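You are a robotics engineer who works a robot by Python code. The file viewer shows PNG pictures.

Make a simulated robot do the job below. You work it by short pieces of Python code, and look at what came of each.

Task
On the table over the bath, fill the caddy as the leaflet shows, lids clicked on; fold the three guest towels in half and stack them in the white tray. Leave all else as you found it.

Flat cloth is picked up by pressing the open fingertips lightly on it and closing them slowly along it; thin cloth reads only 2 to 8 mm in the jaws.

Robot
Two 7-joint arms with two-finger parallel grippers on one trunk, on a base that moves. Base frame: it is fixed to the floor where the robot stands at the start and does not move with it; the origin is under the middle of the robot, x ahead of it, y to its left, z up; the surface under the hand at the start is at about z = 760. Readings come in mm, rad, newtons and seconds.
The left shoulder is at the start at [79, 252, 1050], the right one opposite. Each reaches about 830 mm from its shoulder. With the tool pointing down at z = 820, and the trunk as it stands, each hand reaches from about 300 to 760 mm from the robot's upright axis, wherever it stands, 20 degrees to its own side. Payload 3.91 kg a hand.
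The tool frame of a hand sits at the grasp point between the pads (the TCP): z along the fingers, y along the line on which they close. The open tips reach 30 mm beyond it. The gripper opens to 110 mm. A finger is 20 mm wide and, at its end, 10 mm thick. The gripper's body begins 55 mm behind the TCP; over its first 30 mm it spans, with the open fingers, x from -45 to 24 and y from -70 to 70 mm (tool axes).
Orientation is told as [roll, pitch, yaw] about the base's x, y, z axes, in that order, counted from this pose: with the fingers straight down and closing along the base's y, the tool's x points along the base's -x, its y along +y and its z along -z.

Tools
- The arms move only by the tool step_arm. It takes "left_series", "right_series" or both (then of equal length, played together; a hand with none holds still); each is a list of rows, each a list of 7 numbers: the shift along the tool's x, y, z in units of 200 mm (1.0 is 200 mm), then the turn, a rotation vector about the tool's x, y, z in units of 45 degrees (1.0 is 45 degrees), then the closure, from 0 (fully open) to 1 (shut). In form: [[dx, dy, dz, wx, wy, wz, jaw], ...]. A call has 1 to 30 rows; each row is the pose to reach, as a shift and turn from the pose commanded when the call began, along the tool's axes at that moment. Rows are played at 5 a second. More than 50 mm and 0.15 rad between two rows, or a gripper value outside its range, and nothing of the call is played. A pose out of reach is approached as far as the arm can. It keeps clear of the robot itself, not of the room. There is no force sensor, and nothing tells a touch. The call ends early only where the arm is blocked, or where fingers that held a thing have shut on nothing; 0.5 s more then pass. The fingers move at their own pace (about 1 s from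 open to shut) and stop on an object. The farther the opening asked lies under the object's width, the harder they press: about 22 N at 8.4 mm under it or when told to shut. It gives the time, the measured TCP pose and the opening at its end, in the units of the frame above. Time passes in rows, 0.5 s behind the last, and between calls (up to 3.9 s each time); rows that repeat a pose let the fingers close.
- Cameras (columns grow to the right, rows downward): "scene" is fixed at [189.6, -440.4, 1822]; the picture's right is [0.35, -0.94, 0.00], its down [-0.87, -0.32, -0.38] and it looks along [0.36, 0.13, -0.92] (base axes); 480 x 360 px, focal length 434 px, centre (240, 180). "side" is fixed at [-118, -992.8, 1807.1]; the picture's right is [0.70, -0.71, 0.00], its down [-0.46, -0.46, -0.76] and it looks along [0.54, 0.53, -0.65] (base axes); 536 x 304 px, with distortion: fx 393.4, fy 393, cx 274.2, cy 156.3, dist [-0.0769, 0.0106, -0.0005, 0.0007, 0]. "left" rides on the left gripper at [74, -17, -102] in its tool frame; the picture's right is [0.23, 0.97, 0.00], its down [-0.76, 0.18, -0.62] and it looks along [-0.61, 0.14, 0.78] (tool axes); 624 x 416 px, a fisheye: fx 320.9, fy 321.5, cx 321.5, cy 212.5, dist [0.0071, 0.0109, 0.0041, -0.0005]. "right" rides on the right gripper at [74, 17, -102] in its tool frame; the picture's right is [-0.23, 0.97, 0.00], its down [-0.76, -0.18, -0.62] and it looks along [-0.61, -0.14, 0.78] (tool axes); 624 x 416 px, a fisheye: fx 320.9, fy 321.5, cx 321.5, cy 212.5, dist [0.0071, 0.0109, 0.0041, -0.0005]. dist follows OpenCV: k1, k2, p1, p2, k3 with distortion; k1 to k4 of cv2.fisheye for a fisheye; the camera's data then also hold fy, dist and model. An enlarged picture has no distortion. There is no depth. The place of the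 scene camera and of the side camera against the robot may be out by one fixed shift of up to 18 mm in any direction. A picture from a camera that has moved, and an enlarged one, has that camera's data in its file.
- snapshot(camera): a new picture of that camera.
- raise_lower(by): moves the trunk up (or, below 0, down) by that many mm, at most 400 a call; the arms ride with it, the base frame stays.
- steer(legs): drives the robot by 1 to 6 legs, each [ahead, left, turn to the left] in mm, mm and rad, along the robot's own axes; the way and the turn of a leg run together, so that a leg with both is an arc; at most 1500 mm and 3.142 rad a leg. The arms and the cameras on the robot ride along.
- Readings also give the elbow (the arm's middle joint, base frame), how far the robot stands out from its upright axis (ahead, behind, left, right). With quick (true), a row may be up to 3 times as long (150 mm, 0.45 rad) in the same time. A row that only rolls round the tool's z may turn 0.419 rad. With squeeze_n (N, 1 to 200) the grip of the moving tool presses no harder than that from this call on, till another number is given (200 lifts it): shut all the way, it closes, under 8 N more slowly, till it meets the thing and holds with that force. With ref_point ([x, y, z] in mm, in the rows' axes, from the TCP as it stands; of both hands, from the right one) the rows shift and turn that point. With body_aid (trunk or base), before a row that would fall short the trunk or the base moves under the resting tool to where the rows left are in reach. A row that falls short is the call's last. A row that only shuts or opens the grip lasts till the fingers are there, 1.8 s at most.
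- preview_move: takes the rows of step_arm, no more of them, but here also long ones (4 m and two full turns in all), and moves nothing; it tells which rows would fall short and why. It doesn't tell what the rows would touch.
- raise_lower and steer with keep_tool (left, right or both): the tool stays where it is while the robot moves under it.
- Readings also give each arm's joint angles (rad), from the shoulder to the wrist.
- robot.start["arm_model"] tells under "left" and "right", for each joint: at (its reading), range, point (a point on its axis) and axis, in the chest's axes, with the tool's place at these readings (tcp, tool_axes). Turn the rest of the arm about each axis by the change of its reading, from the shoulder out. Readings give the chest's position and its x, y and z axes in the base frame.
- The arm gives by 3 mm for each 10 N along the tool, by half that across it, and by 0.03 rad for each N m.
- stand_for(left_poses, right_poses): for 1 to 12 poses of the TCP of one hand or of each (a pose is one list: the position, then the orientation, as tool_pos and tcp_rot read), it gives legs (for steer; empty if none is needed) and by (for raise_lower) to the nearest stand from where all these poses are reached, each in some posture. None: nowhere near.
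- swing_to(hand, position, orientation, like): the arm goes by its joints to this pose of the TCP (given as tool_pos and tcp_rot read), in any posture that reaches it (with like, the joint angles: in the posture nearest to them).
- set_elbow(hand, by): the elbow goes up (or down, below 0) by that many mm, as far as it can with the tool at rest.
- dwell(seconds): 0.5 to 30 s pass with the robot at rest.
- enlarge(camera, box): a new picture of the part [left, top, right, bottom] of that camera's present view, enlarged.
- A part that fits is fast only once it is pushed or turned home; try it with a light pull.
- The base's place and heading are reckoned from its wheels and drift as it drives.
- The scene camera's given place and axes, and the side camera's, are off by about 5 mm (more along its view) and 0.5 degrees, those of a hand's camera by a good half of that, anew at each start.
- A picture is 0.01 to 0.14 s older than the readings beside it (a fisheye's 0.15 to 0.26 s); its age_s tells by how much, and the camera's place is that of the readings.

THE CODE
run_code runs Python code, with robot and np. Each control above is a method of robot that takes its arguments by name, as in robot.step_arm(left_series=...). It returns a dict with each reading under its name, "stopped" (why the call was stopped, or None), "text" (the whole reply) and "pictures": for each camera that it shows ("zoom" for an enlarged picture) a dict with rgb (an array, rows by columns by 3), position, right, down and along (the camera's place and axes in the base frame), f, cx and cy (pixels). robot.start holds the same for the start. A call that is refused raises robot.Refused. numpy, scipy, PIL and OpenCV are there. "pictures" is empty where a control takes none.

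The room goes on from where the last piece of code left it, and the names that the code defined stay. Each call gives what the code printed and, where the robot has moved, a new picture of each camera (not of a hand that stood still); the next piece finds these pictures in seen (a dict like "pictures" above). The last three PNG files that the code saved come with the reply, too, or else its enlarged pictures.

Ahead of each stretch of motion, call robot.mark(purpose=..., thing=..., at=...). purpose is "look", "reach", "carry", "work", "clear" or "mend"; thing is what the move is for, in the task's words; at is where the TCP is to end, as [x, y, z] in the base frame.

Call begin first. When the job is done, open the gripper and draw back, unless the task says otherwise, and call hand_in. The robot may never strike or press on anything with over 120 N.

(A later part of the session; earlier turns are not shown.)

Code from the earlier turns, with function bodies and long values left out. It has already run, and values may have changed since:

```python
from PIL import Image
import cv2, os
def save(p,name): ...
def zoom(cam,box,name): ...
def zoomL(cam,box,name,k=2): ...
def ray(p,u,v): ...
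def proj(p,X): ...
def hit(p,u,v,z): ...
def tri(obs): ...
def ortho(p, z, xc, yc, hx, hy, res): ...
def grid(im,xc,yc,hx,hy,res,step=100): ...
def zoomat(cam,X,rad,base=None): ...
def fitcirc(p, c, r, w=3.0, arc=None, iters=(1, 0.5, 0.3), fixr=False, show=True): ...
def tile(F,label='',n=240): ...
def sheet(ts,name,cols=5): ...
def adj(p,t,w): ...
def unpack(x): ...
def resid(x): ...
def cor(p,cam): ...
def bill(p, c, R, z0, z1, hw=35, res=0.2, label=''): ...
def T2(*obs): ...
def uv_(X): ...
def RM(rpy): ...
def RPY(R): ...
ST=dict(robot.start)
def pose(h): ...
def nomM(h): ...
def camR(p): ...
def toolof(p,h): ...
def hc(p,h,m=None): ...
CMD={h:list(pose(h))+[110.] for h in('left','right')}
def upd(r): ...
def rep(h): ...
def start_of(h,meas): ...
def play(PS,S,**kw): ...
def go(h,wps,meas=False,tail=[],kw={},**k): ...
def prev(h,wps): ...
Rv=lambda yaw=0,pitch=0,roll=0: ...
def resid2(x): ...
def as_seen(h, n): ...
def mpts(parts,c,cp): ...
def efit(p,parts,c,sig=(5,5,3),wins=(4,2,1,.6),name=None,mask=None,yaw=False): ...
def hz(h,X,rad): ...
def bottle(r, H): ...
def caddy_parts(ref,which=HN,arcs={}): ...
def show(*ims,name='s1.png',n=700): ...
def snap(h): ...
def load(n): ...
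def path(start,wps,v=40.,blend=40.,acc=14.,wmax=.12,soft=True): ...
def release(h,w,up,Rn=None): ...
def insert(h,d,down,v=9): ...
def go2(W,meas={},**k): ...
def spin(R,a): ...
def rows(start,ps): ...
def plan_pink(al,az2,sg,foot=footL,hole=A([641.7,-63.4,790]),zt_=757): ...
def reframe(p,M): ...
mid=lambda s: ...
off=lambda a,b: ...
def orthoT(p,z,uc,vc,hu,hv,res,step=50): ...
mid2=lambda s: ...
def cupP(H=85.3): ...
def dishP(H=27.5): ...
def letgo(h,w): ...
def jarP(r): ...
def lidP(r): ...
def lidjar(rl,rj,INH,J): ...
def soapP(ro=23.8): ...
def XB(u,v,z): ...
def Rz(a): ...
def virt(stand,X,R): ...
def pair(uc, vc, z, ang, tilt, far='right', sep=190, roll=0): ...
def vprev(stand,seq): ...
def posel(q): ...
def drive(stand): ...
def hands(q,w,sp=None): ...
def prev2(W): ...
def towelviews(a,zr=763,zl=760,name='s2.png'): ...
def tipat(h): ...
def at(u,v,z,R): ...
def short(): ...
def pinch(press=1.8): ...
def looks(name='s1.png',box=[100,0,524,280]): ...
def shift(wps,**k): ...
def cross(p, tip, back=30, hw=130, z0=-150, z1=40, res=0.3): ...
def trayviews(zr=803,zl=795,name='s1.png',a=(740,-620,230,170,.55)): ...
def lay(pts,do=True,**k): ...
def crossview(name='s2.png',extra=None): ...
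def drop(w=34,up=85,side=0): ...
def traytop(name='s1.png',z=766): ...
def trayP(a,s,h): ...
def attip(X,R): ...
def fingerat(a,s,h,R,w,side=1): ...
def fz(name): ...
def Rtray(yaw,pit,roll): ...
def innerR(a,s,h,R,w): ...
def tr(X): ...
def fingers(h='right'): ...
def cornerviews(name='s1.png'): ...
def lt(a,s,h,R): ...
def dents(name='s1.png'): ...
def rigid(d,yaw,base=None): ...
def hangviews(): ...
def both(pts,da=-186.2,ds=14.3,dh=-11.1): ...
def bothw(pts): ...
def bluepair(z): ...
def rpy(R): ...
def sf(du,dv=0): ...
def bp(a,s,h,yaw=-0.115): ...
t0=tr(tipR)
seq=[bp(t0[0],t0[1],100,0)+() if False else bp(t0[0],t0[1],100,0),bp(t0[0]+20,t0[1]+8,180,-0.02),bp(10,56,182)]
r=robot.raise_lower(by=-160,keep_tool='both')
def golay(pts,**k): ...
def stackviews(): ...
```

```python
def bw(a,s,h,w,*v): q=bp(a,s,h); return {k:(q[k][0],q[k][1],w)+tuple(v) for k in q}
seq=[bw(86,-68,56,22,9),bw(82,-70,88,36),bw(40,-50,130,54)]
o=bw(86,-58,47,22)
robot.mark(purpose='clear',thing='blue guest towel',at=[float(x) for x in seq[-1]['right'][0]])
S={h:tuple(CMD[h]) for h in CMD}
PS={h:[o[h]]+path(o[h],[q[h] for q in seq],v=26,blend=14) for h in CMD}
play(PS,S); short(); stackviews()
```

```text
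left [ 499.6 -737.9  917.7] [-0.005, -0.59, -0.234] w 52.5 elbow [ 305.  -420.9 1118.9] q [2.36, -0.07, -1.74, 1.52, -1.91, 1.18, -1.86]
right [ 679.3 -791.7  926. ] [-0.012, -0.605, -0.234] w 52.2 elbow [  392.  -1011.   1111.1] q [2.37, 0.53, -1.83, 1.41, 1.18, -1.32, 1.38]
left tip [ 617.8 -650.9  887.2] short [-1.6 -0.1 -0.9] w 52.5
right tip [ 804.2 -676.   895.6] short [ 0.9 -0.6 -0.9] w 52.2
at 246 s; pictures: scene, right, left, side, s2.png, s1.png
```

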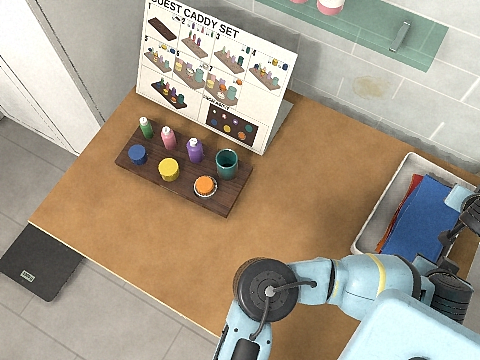

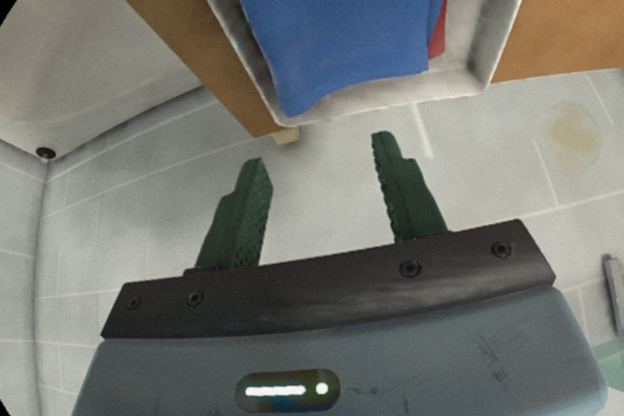

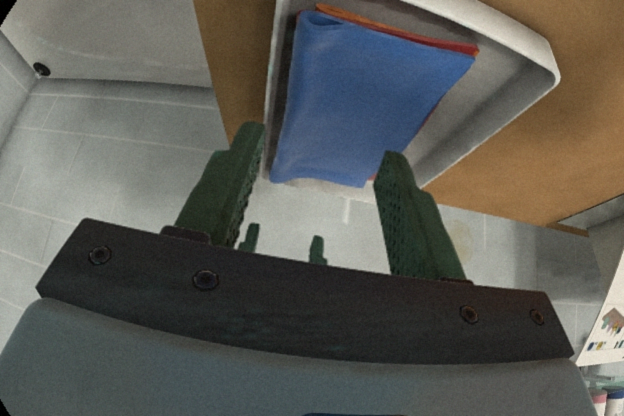

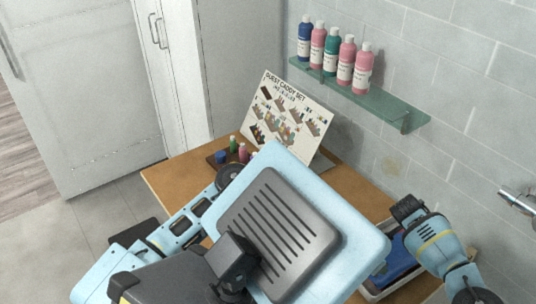

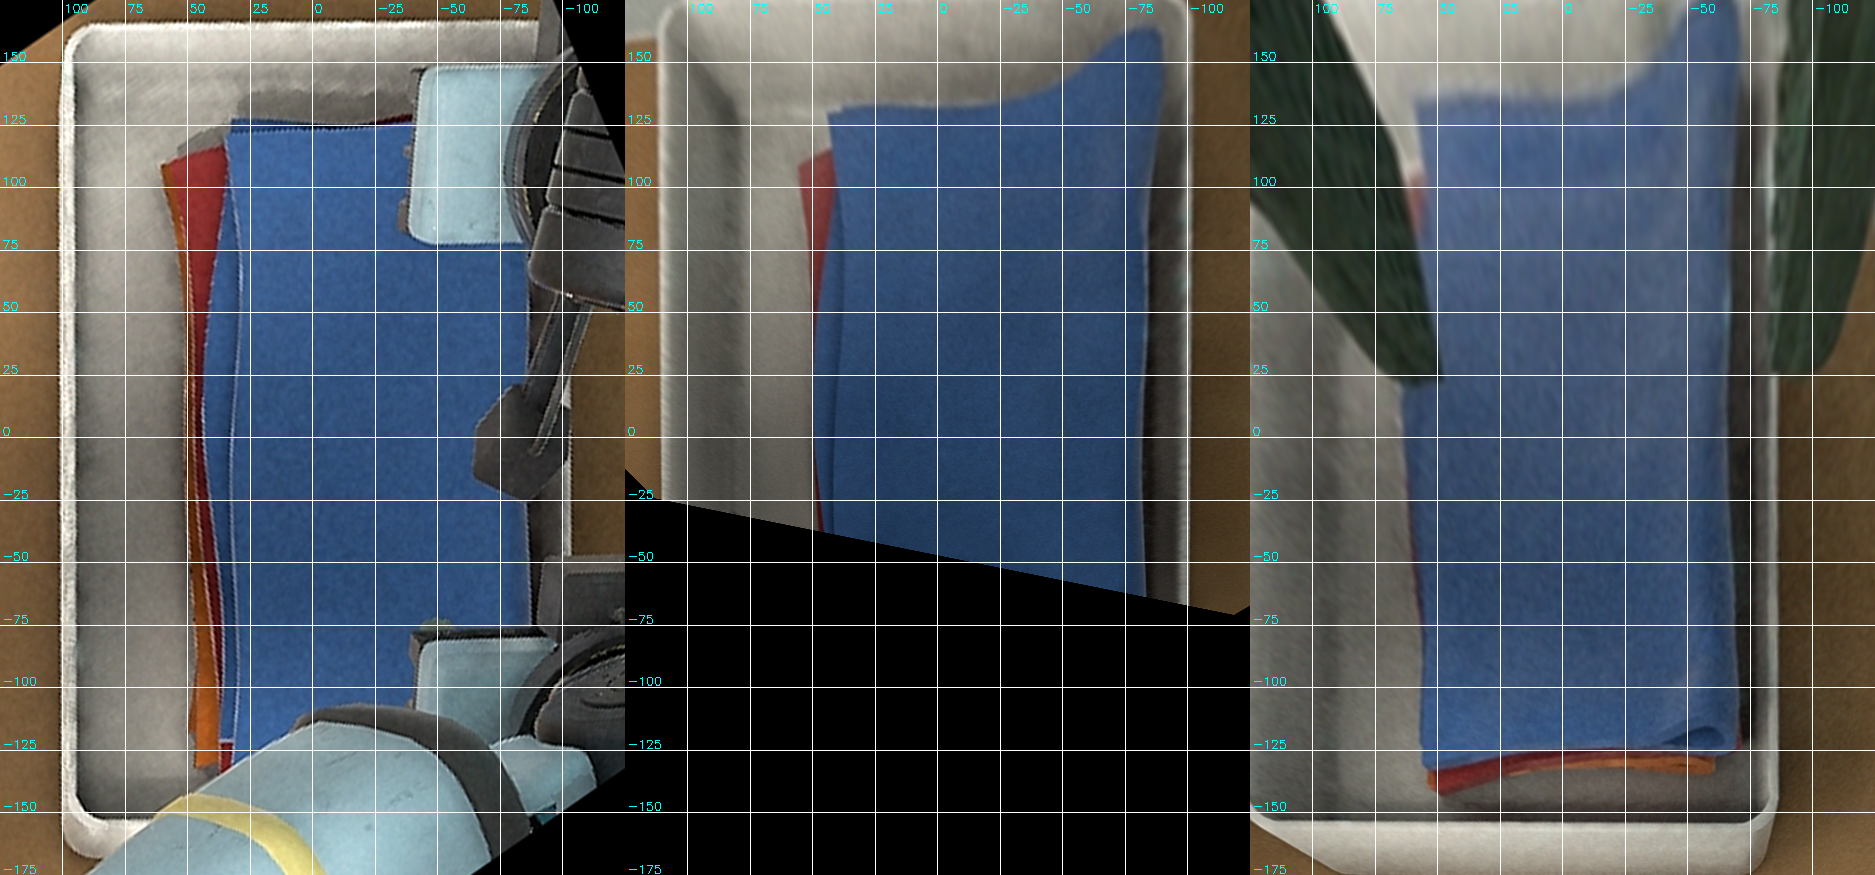

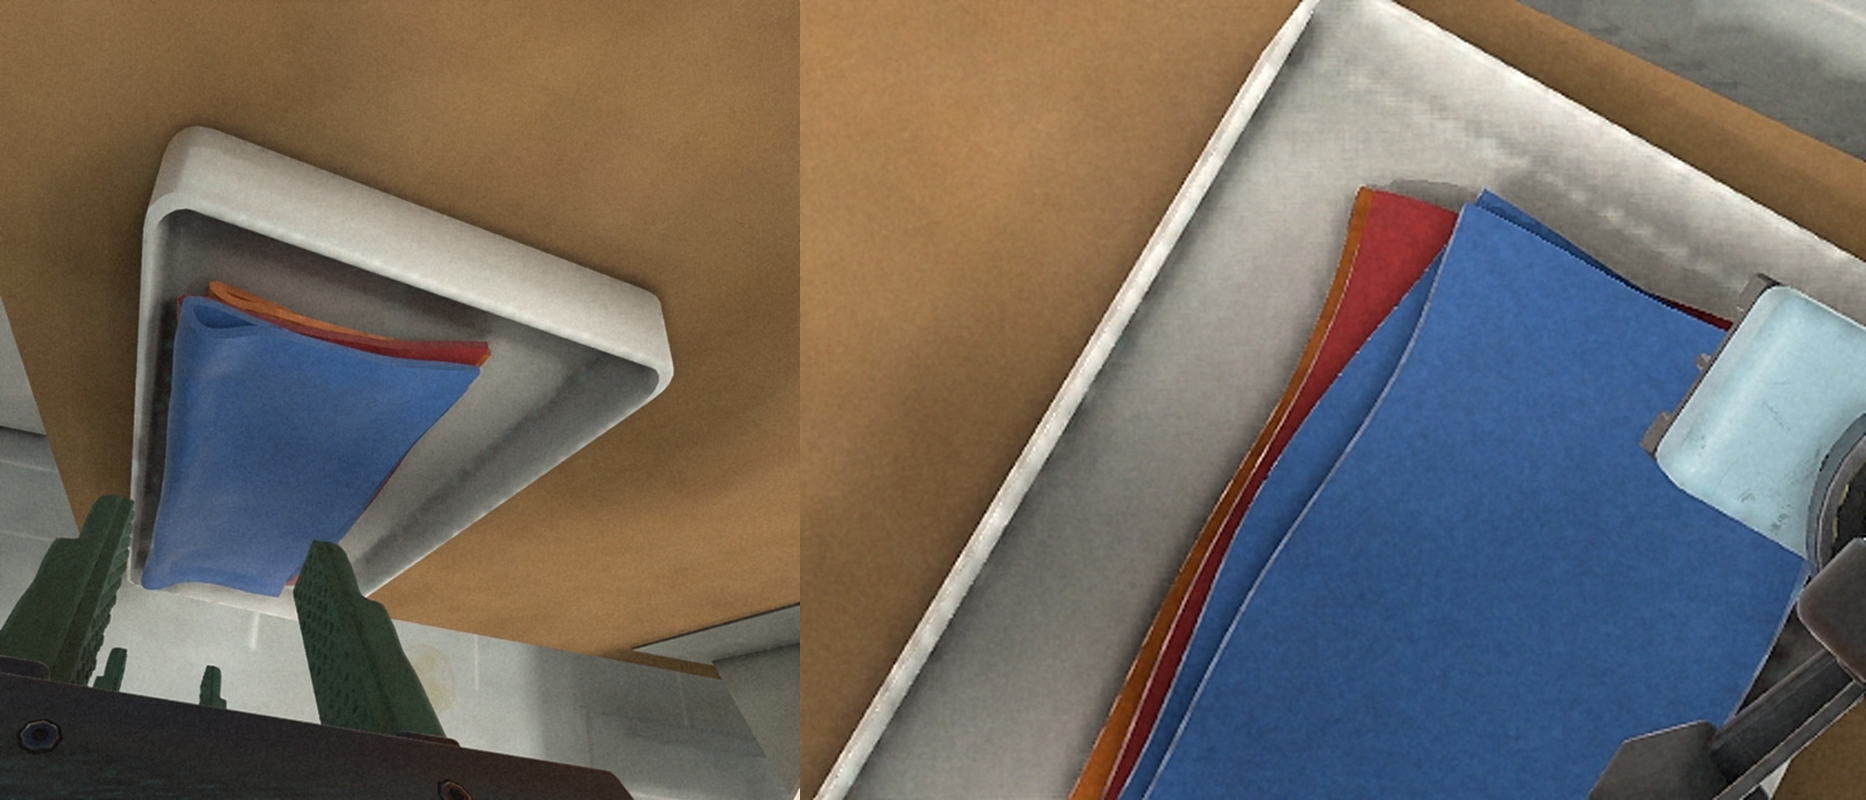

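```python
Rl=CMD['left'][1]; Rr2=CMD['right'][1]
W={'right':[(at(610,-800,940,Rr2),Rr2,70)],'left':[(at(480,-560,935,Rl),Rl,70)]}
prev2(W)
robot.mark(purpose='clear',thing='white tray',at=[float(x) for x in W['right'][0][0]])
go2(W,v=34); short()
c1=zoomat('scene',XB(765,-620,780),190)['rgb']; c2=zoomat('side',XB(765,-620,780),200)['rgb']
c3=zoomat('scene',XB(660,-20,850),270)['rgb']
show(c1,c2,name='s1.png',n=760); show(c3,name='s2.png',n=900)
```

```text
every row is in reach
right [ 468.9 -883.7  968.3] [-0.012, -0.604, -0.236] w 69.1 elbow [  301.9 -1159.   1128. ] q [2.58, 1.03, -1.79, 2.33, 1.24, -1.62, 1.7]
left [ 375.5 -627.2  965.8] [-0.005, -0.592, -0.235] w 68.3 elbow [ 259.  -295.9 1170. ] q [2.53, 0.33, -1.67, 2.19, -1.86, 1.31, -1.62]
left tip [ 477.9 -561.1  935.3] short [-2.  -0.7  0.4] w 68.3
right tip [ 610.9 -800.   937.9] short [ 0.7 -0.1 -2.1] w 69.1
at 249 s; pictures: scene, right, left, side, s2.png
```

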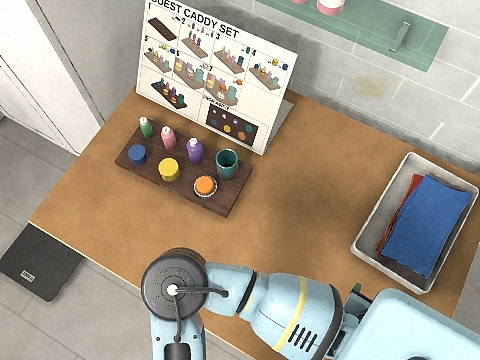

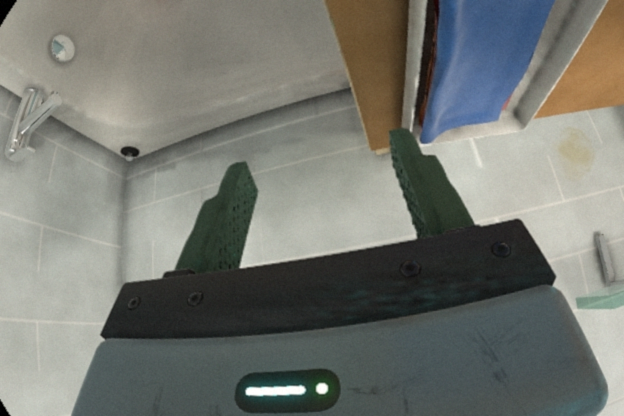

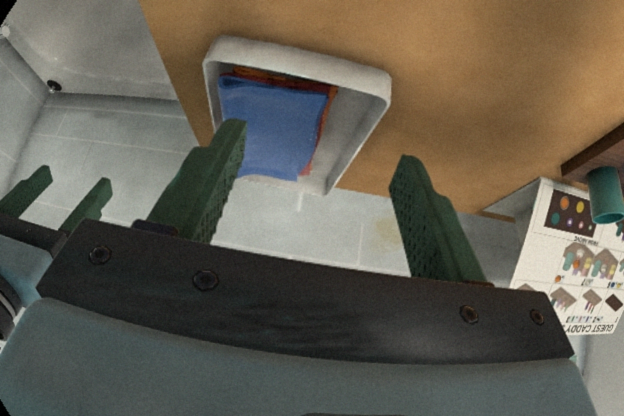

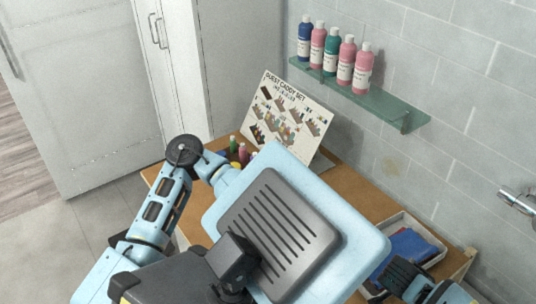

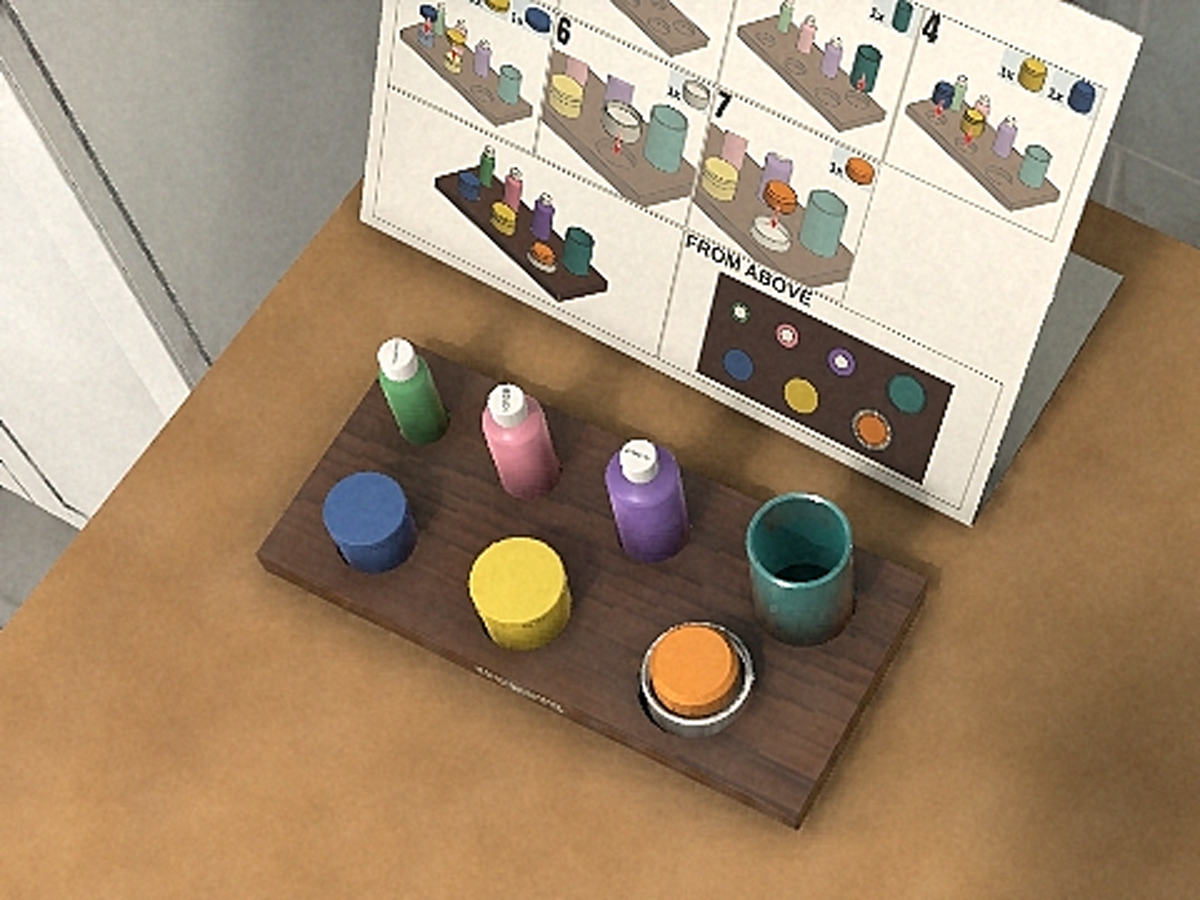

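```python
s0=robot.start['pictures']
n1=robot.snapshot(camera='scene')['pictures']['scene']['rgb']; n2=robot.snapshot(camera='side')['pictures']['side']['rgb']
row=lambda ims,n:np.hstack([cv2.resize(i,(int(n*i.shape[1]/i.shape[0]),n),interpolation=cv2.INTER_CUBIC) for i in ims])
e=robot.enlarge(camera='left',box=[190,25,400,205])['pictures']['zoom']['rgb']
top=row([s0['scene']['rgb'],s0['side']['rgb'],c1],440); bot=row([n1,n2,e],440)
w=min(top.shape[1],bot.shape[1]); Image.fromarray(np.vstack([top[:,:w],bot[:,:w]])).save('final.png')
```

```text
at 249 s; pictures: final.png
```

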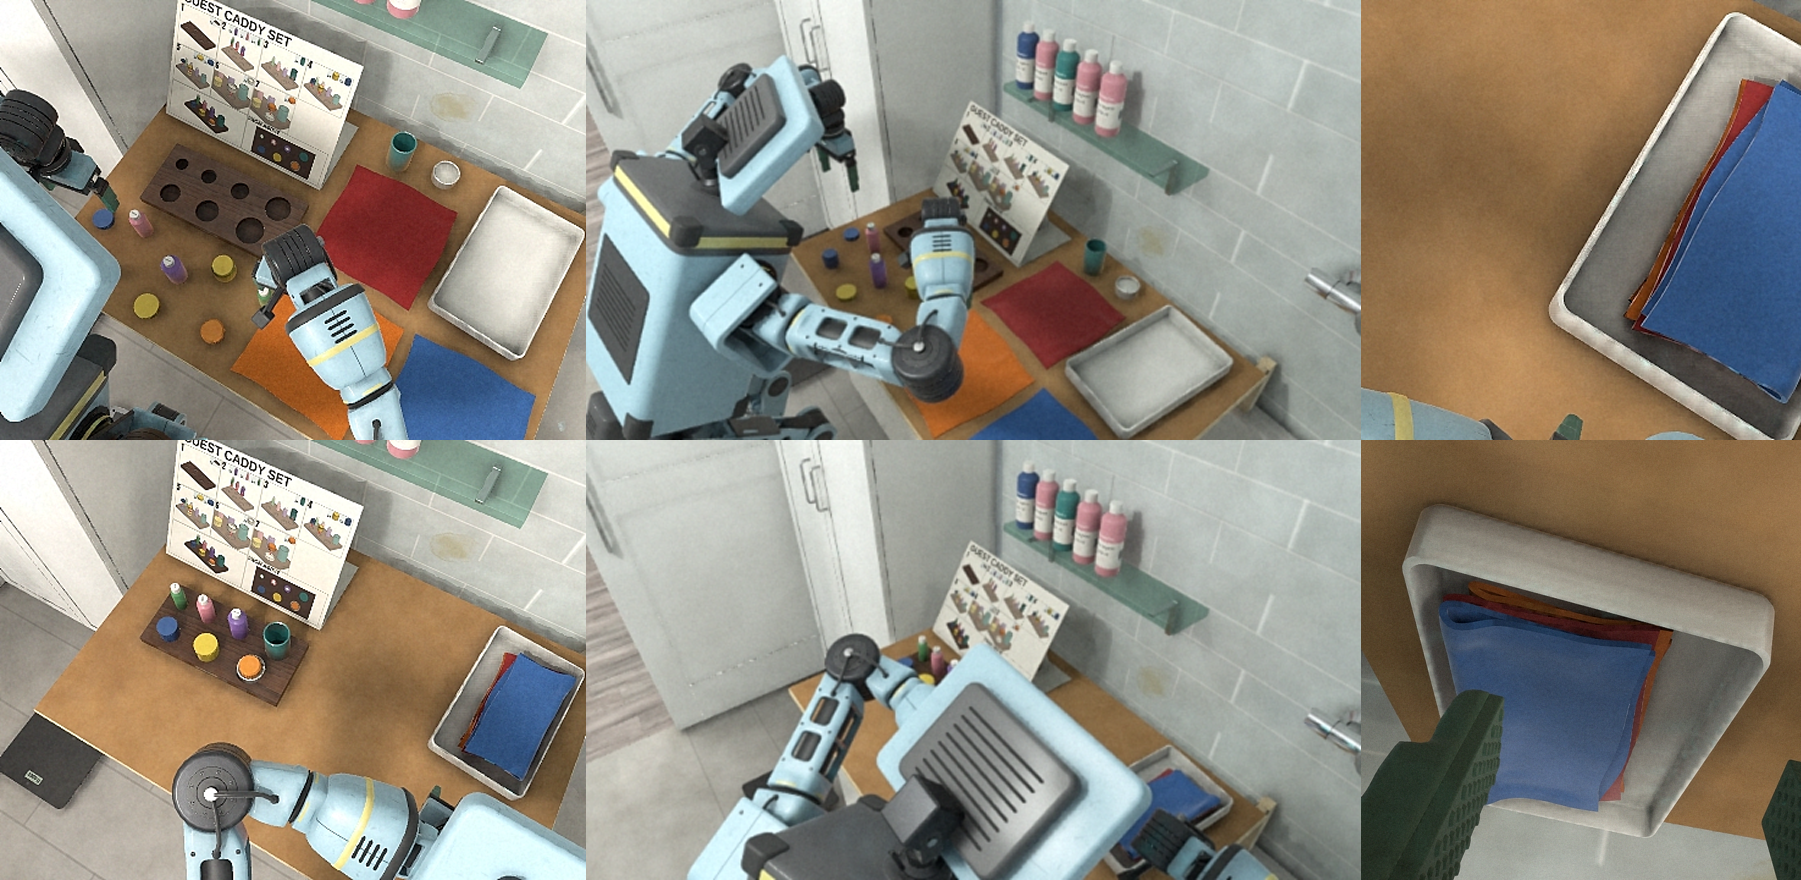

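View /workdir/runs/start0/final.png

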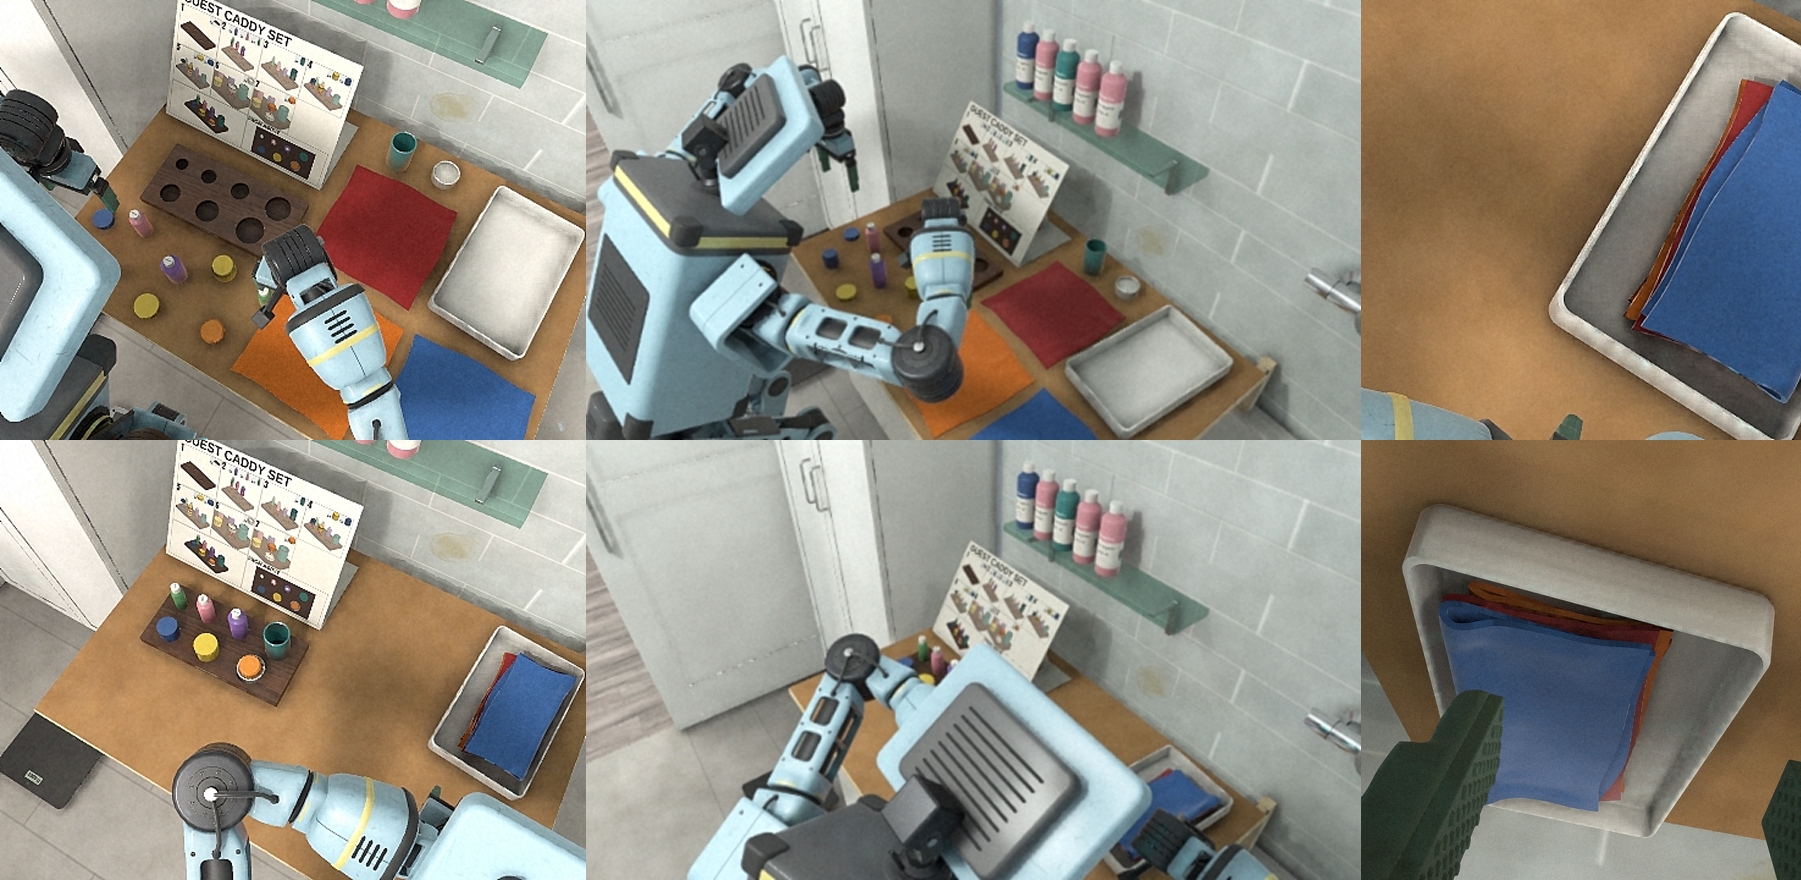

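Request:
hand_in()

```text
Handed in.
```

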